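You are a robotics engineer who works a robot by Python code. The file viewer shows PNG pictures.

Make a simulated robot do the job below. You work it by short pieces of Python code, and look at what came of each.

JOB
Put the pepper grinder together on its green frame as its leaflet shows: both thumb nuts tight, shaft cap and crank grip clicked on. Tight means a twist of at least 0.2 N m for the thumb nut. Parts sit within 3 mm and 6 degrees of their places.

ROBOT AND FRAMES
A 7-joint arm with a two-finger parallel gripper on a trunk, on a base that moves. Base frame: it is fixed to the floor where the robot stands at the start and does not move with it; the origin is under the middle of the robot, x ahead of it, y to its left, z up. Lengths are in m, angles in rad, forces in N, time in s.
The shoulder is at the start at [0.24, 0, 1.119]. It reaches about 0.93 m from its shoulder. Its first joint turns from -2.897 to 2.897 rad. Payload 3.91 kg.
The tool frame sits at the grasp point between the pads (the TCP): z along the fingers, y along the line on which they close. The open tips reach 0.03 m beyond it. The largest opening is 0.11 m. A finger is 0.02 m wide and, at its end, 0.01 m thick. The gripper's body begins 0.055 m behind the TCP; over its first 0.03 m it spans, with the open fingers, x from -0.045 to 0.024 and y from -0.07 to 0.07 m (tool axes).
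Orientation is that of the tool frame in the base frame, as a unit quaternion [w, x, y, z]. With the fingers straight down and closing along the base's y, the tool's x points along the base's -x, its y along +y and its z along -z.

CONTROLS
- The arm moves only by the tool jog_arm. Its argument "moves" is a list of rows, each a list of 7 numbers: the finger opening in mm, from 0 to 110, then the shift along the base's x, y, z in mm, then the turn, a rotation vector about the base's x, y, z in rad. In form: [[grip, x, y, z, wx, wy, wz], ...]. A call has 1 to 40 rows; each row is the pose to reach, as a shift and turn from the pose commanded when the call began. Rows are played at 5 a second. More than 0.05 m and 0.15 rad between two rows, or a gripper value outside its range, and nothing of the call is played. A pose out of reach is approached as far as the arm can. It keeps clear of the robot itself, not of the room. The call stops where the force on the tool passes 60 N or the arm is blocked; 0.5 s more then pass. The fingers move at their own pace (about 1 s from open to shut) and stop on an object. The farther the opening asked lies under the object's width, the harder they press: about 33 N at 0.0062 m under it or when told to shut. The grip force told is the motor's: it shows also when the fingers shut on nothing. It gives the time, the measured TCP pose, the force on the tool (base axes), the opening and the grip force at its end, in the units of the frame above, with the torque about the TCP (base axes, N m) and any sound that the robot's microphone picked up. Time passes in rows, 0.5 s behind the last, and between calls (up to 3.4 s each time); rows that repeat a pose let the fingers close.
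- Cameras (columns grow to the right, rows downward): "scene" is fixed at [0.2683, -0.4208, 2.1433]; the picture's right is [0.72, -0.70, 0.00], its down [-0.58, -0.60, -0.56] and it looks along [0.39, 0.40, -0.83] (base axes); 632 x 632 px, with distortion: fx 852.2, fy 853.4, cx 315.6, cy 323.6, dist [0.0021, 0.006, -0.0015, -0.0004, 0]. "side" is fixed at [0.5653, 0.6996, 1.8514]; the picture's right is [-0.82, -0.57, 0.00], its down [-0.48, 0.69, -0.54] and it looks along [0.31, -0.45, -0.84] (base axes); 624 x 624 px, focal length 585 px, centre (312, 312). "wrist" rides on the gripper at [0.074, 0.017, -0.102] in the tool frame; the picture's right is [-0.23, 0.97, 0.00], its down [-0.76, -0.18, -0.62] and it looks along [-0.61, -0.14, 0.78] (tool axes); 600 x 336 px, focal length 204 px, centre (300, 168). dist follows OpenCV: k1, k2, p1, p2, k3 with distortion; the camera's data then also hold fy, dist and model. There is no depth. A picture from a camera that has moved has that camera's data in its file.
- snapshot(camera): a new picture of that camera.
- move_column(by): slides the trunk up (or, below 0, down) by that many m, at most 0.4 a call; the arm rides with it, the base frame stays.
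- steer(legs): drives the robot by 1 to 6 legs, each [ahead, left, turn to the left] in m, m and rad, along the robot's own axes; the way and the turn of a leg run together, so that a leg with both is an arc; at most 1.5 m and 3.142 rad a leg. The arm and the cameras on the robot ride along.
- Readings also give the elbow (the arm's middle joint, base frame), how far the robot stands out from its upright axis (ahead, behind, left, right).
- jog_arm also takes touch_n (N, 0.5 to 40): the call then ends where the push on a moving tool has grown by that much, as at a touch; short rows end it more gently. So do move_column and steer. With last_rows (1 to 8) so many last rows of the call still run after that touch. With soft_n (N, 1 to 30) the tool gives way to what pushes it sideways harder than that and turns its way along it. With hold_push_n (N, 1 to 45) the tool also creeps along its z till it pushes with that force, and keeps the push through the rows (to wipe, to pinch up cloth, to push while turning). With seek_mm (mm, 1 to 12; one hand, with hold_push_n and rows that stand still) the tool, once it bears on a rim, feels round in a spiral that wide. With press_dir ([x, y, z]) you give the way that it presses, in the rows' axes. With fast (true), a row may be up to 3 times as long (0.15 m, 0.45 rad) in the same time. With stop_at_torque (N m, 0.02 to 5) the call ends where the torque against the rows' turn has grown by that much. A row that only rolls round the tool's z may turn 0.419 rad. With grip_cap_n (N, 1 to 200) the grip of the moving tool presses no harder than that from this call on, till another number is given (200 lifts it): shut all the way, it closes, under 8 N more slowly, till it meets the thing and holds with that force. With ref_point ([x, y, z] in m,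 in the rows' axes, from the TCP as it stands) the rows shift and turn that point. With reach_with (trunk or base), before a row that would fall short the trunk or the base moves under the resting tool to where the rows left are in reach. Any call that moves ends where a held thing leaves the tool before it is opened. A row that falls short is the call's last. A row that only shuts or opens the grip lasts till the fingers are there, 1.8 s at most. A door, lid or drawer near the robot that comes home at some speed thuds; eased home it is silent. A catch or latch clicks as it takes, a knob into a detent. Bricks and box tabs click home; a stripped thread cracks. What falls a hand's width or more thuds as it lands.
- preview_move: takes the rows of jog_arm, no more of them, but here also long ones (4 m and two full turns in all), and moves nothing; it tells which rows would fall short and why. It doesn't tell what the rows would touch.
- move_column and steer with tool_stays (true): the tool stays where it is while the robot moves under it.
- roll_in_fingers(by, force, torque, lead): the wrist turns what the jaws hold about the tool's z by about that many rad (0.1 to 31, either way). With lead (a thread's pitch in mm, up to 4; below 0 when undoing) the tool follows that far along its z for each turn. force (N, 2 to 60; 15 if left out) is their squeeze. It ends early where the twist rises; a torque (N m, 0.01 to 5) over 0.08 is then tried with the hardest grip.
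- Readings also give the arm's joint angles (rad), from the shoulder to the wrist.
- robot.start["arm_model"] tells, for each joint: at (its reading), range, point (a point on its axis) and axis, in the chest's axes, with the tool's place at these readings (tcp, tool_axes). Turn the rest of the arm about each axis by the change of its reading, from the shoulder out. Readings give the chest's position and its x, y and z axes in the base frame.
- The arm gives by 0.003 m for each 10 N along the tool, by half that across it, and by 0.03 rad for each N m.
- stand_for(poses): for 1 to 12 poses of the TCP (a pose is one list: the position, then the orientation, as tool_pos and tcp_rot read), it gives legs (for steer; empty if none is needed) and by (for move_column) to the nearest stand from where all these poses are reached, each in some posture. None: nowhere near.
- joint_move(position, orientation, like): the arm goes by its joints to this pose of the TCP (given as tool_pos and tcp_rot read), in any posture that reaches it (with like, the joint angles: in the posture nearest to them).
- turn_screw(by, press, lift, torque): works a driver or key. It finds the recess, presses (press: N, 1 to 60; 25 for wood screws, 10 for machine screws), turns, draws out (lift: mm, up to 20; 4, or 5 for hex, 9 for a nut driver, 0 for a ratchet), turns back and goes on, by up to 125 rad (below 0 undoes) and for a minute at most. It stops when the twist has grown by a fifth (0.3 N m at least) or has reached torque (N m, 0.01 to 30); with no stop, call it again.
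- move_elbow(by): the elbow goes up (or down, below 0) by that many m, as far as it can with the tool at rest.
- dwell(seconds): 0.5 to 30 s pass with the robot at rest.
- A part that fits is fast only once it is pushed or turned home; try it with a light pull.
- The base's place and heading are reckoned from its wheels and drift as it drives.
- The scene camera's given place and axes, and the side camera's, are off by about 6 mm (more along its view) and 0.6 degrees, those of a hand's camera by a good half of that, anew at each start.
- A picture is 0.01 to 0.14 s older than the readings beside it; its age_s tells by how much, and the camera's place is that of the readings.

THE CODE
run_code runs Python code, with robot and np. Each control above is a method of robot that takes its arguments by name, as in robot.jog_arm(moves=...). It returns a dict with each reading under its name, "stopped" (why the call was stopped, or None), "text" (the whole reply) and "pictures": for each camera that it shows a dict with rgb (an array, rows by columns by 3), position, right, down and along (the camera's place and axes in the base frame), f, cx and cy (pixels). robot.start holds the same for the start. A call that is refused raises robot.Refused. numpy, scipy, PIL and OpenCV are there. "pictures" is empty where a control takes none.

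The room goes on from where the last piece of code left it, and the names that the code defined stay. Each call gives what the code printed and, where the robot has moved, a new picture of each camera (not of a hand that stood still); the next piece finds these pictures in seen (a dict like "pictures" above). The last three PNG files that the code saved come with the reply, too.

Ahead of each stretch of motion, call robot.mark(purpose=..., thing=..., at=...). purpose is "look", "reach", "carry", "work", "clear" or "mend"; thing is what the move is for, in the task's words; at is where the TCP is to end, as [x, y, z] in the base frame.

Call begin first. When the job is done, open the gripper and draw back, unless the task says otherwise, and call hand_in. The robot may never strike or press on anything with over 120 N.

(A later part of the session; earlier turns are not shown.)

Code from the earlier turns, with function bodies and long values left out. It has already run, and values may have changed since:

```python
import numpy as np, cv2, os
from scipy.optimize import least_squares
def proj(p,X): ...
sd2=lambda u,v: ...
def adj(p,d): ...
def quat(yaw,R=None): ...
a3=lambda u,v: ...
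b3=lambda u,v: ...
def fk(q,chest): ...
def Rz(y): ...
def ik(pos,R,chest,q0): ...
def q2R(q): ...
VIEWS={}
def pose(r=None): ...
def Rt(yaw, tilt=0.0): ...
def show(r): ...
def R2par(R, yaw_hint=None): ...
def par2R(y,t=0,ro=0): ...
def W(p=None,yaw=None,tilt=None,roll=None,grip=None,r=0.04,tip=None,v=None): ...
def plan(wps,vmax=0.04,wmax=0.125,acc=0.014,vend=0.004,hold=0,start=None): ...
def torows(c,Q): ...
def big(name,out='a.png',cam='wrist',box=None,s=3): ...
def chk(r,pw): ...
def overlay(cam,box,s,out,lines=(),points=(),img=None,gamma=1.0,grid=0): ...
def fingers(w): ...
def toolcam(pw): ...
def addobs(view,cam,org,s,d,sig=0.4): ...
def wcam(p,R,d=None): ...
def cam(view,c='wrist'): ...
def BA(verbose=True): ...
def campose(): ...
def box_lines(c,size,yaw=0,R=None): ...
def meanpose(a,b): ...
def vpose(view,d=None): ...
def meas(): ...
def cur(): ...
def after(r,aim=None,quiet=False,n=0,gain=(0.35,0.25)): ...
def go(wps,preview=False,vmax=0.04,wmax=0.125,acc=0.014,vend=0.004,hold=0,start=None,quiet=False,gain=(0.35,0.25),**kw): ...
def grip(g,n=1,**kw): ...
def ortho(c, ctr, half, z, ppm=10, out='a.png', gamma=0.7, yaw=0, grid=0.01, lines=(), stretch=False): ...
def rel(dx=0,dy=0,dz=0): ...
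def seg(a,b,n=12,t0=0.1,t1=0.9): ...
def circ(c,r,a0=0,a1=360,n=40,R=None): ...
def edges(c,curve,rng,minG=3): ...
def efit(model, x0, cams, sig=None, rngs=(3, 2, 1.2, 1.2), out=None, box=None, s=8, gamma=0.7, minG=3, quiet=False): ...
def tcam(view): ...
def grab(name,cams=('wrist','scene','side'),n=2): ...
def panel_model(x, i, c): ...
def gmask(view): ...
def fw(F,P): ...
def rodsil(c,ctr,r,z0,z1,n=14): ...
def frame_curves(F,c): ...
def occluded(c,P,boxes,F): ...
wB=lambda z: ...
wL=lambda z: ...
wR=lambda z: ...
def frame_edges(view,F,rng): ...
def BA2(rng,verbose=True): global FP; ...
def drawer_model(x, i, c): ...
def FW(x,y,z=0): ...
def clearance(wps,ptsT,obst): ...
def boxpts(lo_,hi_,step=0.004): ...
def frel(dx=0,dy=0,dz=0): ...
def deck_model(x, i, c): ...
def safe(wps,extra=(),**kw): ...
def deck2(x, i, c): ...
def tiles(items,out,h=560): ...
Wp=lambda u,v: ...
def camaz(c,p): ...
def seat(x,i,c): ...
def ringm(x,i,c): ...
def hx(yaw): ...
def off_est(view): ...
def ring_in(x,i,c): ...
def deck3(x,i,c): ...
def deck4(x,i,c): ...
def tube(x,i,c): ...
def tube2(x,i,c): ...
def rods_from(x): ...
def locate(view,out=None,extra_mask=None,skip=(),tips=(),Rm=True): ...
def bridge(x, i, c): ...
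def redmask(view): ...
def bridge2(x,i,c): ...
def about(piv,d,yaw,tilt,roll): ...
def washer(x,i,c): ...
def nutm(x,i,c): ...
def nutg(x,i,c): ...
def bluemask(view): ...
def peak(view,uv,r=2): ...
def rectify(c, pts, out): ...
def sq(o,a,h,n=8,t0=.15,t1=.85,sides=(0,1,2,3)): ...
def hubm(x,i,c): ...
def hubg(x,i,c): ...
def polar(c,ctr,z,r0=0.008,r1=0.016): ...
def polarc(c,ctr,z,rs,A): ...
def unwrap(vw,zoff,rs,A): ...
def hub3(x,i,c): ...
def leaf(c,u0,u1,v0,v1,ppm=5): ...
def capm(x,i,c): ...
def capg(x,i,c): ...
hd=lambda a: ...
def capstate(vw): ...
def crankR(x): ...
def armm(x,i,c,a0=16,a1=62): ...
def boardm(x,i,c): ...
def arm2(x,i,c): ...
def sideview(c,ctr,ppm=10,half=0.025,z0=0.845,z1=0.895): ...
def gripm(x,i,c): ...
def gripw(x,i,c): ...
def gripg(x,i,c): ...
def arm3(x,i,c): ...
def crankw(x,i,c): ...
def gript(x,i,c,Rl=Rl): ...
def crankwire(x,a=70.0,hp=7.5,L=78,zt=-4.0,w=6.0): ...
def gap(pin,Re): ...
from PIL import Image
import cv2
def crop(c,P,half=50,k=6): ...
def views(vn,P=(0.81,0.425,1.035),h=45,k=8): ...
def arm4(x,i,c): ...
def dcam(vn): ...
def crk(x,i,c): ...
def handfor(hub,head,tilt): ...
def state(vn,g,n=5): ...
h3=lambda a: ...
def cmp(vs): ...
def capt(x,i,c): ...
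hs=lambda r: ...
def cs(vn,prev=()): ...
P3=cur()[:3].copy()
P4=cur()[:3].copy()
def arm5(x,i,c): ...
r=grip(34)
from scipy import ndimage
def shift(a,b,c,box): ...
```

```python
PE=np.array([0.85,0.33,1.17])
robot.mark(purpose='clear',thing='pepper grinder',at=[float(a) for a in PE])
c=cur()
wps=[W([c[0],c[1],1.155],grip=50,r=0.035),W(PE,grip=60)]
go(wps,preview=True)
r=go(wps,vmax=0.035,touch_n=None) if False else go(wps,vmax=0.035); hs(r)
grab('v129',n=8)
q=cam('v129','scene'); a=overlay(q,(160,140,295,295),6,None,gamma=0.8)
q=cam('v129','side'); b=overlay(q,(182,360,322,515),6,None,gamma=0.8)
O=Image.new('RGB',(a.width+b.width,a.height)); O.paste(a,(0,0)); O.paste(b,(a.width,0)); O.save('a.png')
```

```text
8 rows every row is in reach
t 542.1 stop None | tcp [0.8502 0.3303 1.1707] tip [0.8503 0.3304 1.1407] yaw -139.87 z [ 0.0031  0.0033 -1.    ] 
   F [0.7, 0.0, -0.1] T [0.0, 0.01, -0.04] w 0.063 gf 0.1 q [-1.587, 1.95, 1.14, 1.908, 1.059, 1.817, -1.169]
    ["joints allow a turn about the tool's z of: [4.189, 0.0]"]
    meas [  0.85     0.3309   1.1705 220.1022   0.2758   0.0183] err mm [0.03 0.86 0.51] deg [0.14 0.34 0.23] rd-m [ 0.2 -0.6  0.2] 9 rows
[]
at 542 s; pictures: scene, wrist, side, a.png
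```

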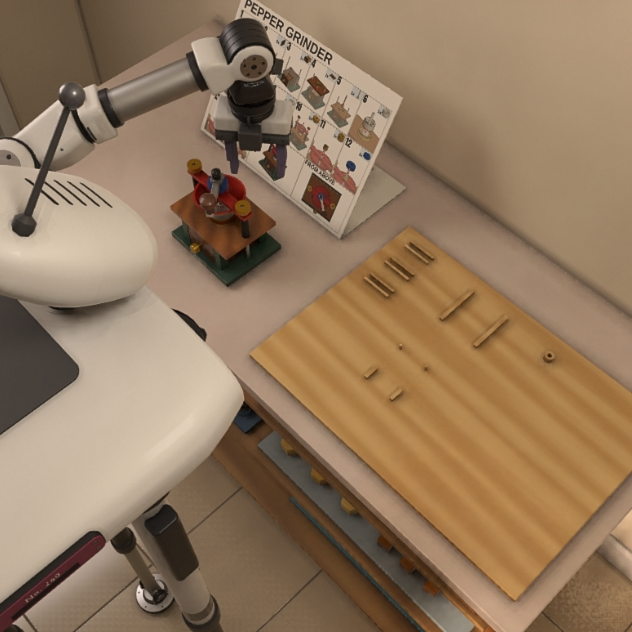

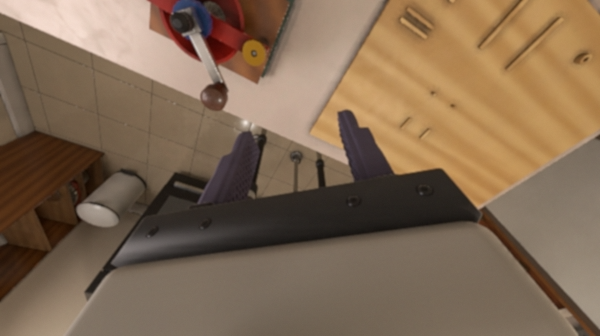

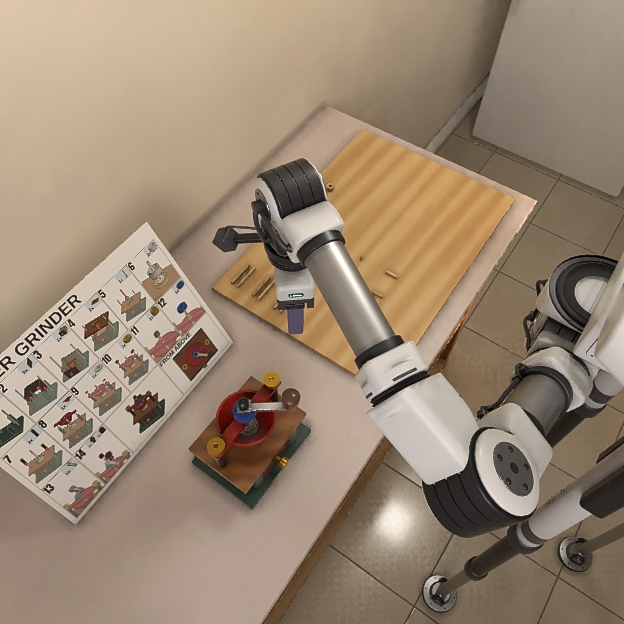

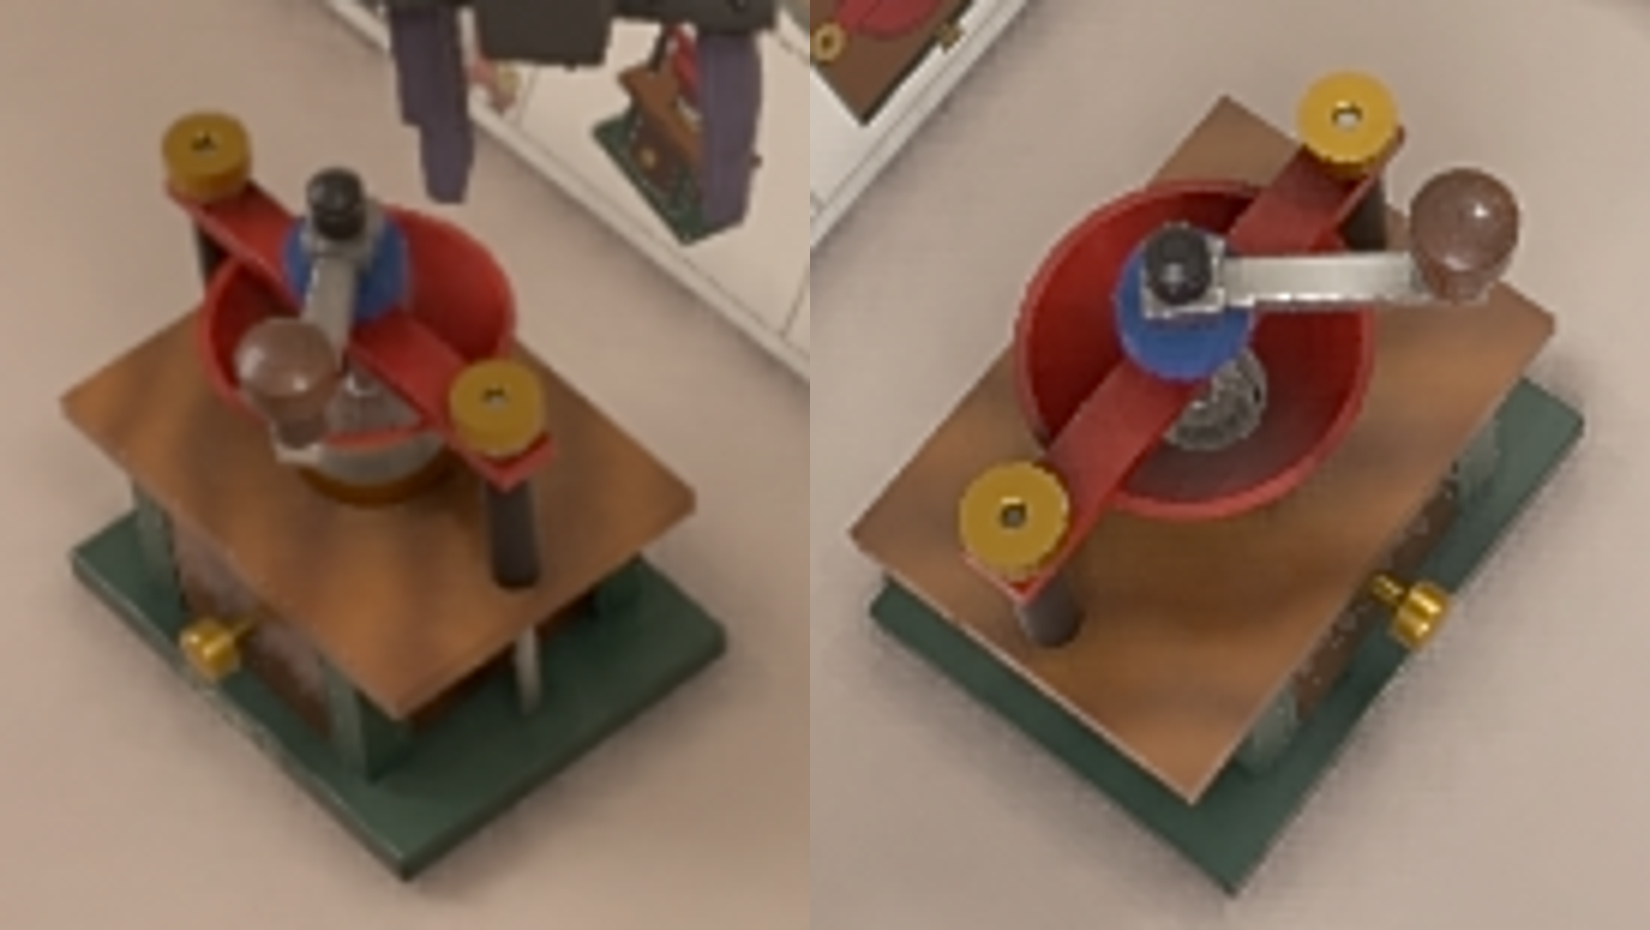

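```python
for vn in ('v124','v126','v127','v128'): print(vn,shift('v129',vn,'scene',(201,195,215,208)),shift('v129',vn,'scene',(204,213,216,220)))
def arm6(x,i,c):
    R=crankR(np.r_[x[:5],0]); o=x[:3]/1000; P=lambda a,b,z=0:o+R@np.array([a,b,z])/1000; w=5.9; zt=-4.0
    if i==0: return [seg(P(14,w,zt),P(36,w,zt),10,0,1),seg(P(14,-w,zt),P(36,-w,zt),10,0,1),seg(P(76.3,-w,-10.5),P(76.3,w,-10.5),8,.2,.8)]
    return [seg(P(14,w,zt),P(56,w,zt),24,0,1),seg(P(14,-w,zt),P(60,-w,zt),24,0,1)]
x=efit(arm6,[854.6,457.2,1023.4,218.5,5],[cam('v129','scene'),cam('v129','side')],[.6,.6,.4,5,5],rngs=(2,1.5,1),out='b.png',s=14)
# grip head as a marker: pixels per degree of droop
def head(t,h=218.6):
    hub=np.array([855.6,458.2,1022.4])+np.r_[hd(h)[:2]*10*np.sin(np.radians(t)),10.4*np.sin(np.radians(t))]
    return (hub+crankR(np.r_[hub,h,t,0])@np.array([70,0,30]))/1000
q=cam('v129','scene'); print('px per deg',proj(q,np.array([head(7.5)]))-proj(q,np.array([head(6.5)])))
for vn in ('v119','v120','v121','v122','v123'): print(vn,shift('v129',vn,'scene',(204,199,213,207)))
# frame / drawer / nuts against earlier views
for name,c,box in (('drawer knob','scene',(189,241,203,255)),('drawer knob','side',(276,455,290,470)),('frame','scene',(215,270,245,290)),('nut1','side',(206,436,226,455)),('nut2','scene',(234,198,252,216))):
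    print(name,c,shift('v129','v117',c,box), shift('v129','v104',c,box))
O=Image.new('RGB',(1500,760))
O.paste(overlay(cam('v129','scene'),(292,165,350,228),12,None,gamma=0.9),(0,0)); O.paste(overlay(cam('v129'),(140,0,300,125),5,None,gamma=0.8),(700,0)); O.save('a.png')
```

```text
v124 [0. 0.] [0. 0.]
v126 [0.014  0.0826] [0. 0.]
v127 [ 0.005  -0.0597] [ 0.0003 -0.0211]
v128 [0. 0.] [ 0. -0.]
fit [ 854.4684  456.9708 1023.4261  218.8152    5.6117] +- [0.4266 0.4567 0.3678 0.7425 0.9244] rms px 0.47
px per deg [[0.0098 0.6754]]
v119 [8.4285 3.4891]
v120 [0. 0.]
v121 [0.     0.6533]
v122 [0.0025 0.1163]
v123 [0. 0.]
drawer knob scene [-0.0043  0.01  ] [-0.0013  0.0107]
drawer knob side [ 0. -0.] [0. 0.]
frame scene [0. 0.] [-0.0114  0.0137]
nut1 side [0. 0.] [-0.0643 -1.3774]
nut2 scene [0. 0.] [ 0. -0.]
at 542 s; pictures: b.png, a.png
```

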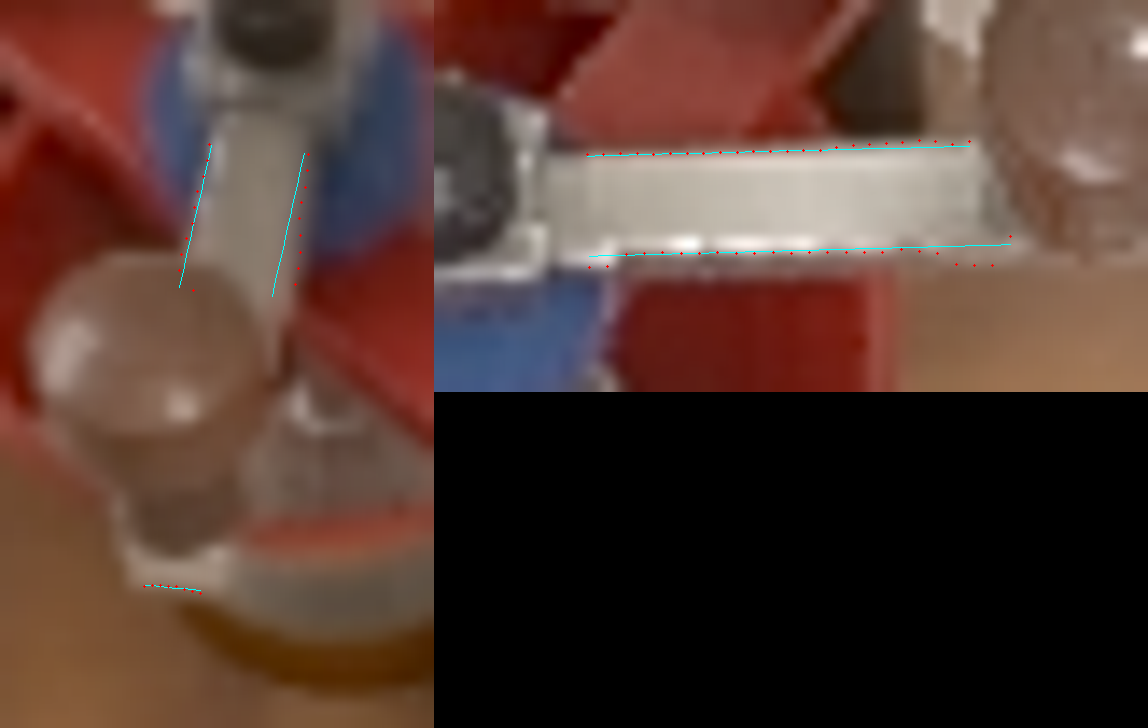

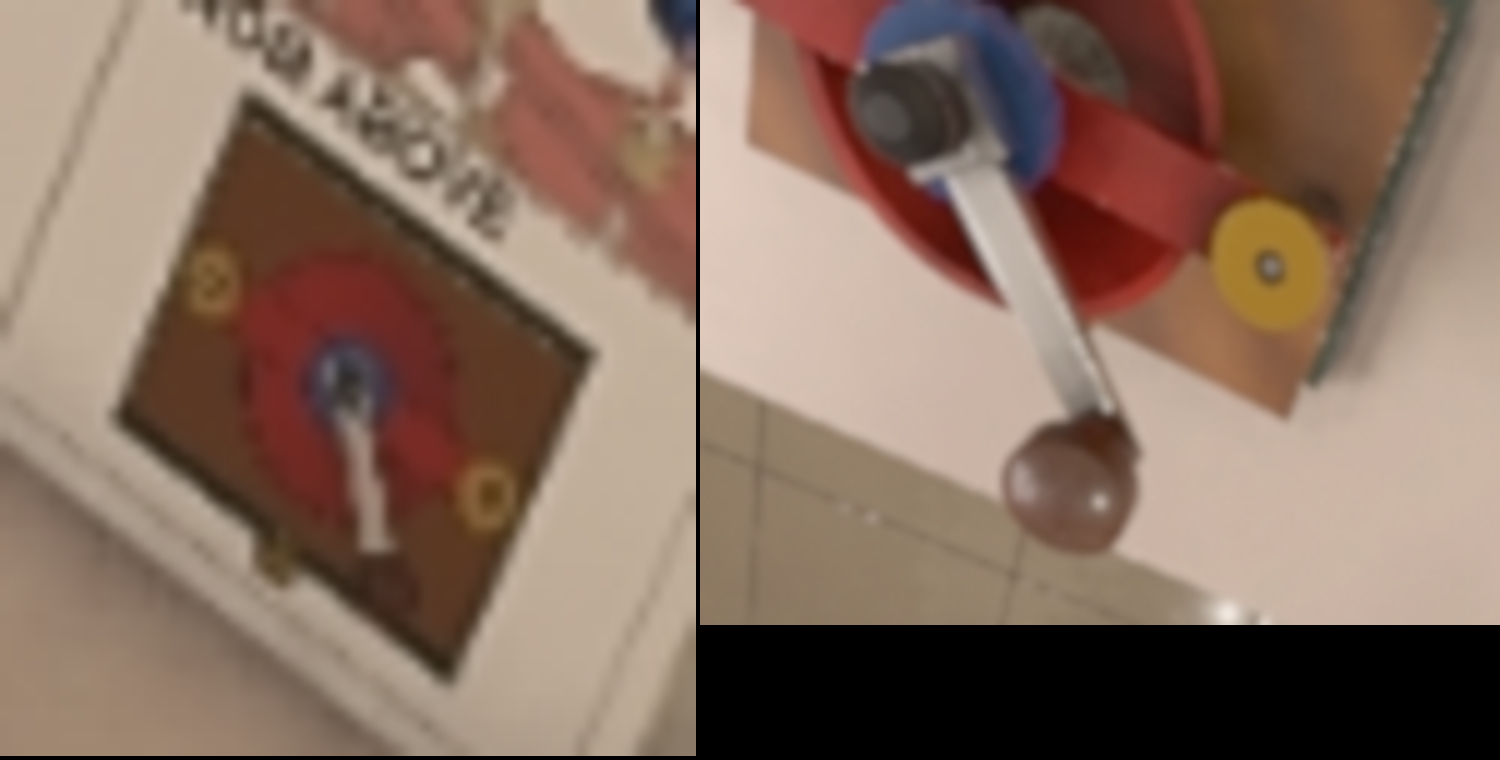

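```python
def shift(a,b,c,box,mask=None):
    A=VIEWS[a][c]['rgb'].astype(np.float64); B=VIEWS[b][c]['rgb'].astype(np.float64)
    x0,y0,x1,y1=box; m=8
    A=ndimage.gaussian_filter(A[y0-m:y1+m,x0-m:x1+m],(0.7,0.7,0)); B=ndimage.gaussian_filter(B[y0-m:y1+m,x0-m:x1+m],(0.7,0.7,0))
    yy,xx=np.mgrid[m:m+y1-y0,m:m+x1-x0]
    def f(p):
        return np.concatenate([(ndimage.map_coordinates(B[...,k],[yy+p[1],xx+p[0]],order=3,mode='nearest')*p[2]+p[3]-A[yy,xx,k]).ravel() for k in range(3)])
    best=None
    for s0 in ((0.1,0.1),(0.1,2),(0.1,-2)):
        so=least_squares(f,[s0[0],s0[1],1,0],loss='soft_l1',f_scale=4,jac='3-point')
        if best is None or so.cost<best.cost: best=so
    return best.x[:2].round(2)
for vn in ('v120','v121','v122','v123','v124','v125','v126','v127','v128'): print(vn,'head',shift('v129',vn,'scene',(203,197,213,207)),'end',shift('v129',vn,'scene',(204,213,214,219)))
for vn in ('v111','v113','v114','v115','v116','v117'): print(vn,'end',shift('v129',vn,'scene',(204,215,214,220)))
for name,c,box in (('drawer knob','scene',(189,241,203,255)),('drawer knob','side',(276,455,290,470)),('frame','scene',(215,270,245,290)),('nut1','side',(206,436,226,455)),('nut2','scene',(234,198,252,216)),('cap','side',(237,397,250,411)),('wheel','side',(231,412,256,424))):
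    print(name,c,shift('v129','v117',c,box), shift('v129','v114',c,box))
O=Image.new('RGB',(4*360,2*480))
for i,vn in enumerate(('v113','v114','v125','v129')):
    O.paste(overlay(cam(vn,'scene'),(198,185,228,225),12,None,gamma=0.8),(360*i,0))
for i,vn in enumerate(('v114','v129')):
    O.paste(overlay(cam(vn,'side'),(230,385,302,425),10,None,gamma=0.8),(720*i,480))
O.save('a.png')
```

```text
v120 head [ 0.33 -2.85] end [ 0.16 -2.47]
v121 head [ 0.07 -3.88] end [-0.03 -3.59]
v122 head [0.72 2.57] end [0.34 1.21]
v123 head [0.94 2.23] end [0.36 1.17]
v124 head [0.51 2.01] end [0.38 1.2 ]
v125 head [-0.26  0.07] end [-0.14  0.12]
v126 head [-0.02  0.8 ] end [0.11 0.37]
v127 head [-0.04 -0.17] end [ 0.02 -0.13]
v128 head [-0.06  0.02] end [-0.01  0.  ]
v111 end [-1.33 -0.99]
v113 end [-2.46 -0.44]
v114 end [-2.46 -0.46]
v115 end [-2.46 -0.45]
v116 end [-2.47 -0.43]
v117 end [-2.46 -0.42]
drawer knob scene [-0.04  0.01] [-0.05  0.01]
drawer knob side [0.01 0.  ] [-0.01  0.  ]
frame scene [-0.03  0.01] [-1.5  -1.47]
nut1 side [-0.07 -0.06] [ 0.   -0.07]
nut2 scene [-0.05  0.05] [-0.02  0.03]
cap side [0.07 0.  ] [-0.01 -0.09]
wheel side [0.22 0.05] [0.21 0.18]
at 542 s; pictures: a.png
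```

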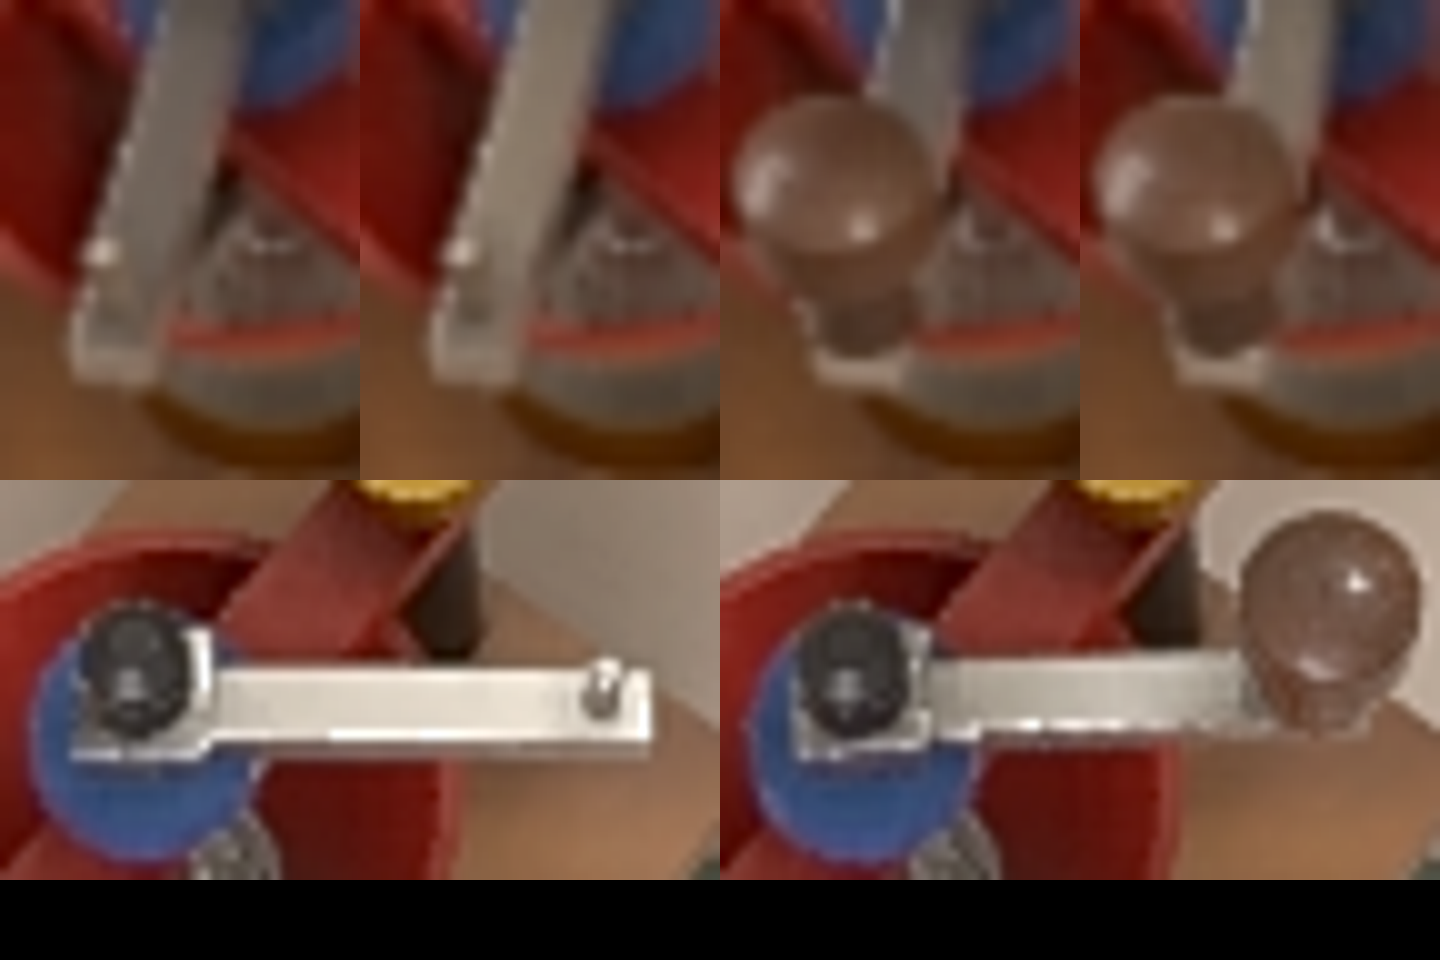

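```python
for vn in ('v109','v113'):
    if 'xd' not in VIEWS[vn]: VIEWS[vn]['xd']=locate(vn,None,extra_mask=redmask(vn)|bluemask(vn))
O=Image.new('RGB',(5*320,3*320))
for i,vn in enumerate(('v114','v117','v119','v123','v129')):
    O.paste(overlay(cam(vn,'side'),(240,417,260,437),16,None,gamma=0.7),(320*i,0))
    O.paste(overlay(cam(vn,'scene'),(210,198,230,218),16,None,gamma=0.7),(320*i,320))
for i,vn in enumerate(('v109','v113','v124','v125','v128')):
    O.paste(overlay(cam(vn),(277,70,317,110),8,None,gamma=0.7),(320*i,640))
O.save('a.png')
```

```text
fit [   0.7539    2.1621 -146.9186   -0.7365] +- [0.0884 0.0823 0.2557 0.1186] rms px 0.32
fit [   0.0792   -0.0855 -136.0899   -0.7332] +- [0.0775 0.0817 0.2331 0.1147] rms px 0.36
at 542 s; pictures: a.png
```

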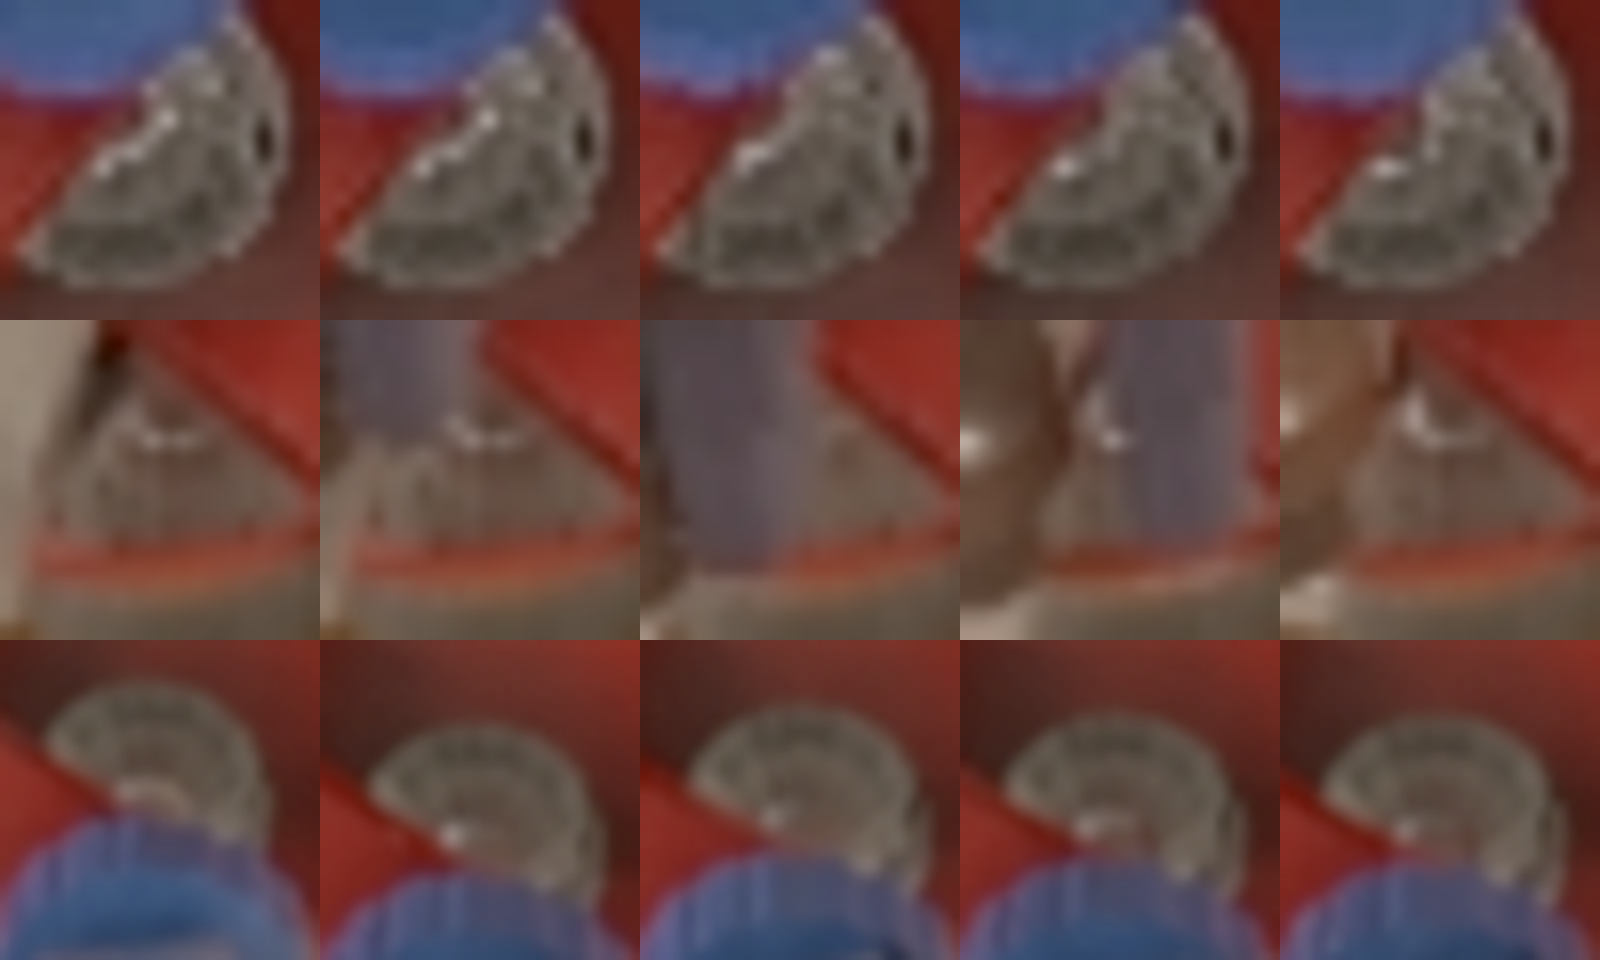

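Request:
hand_in()

```text
Handed in.
```

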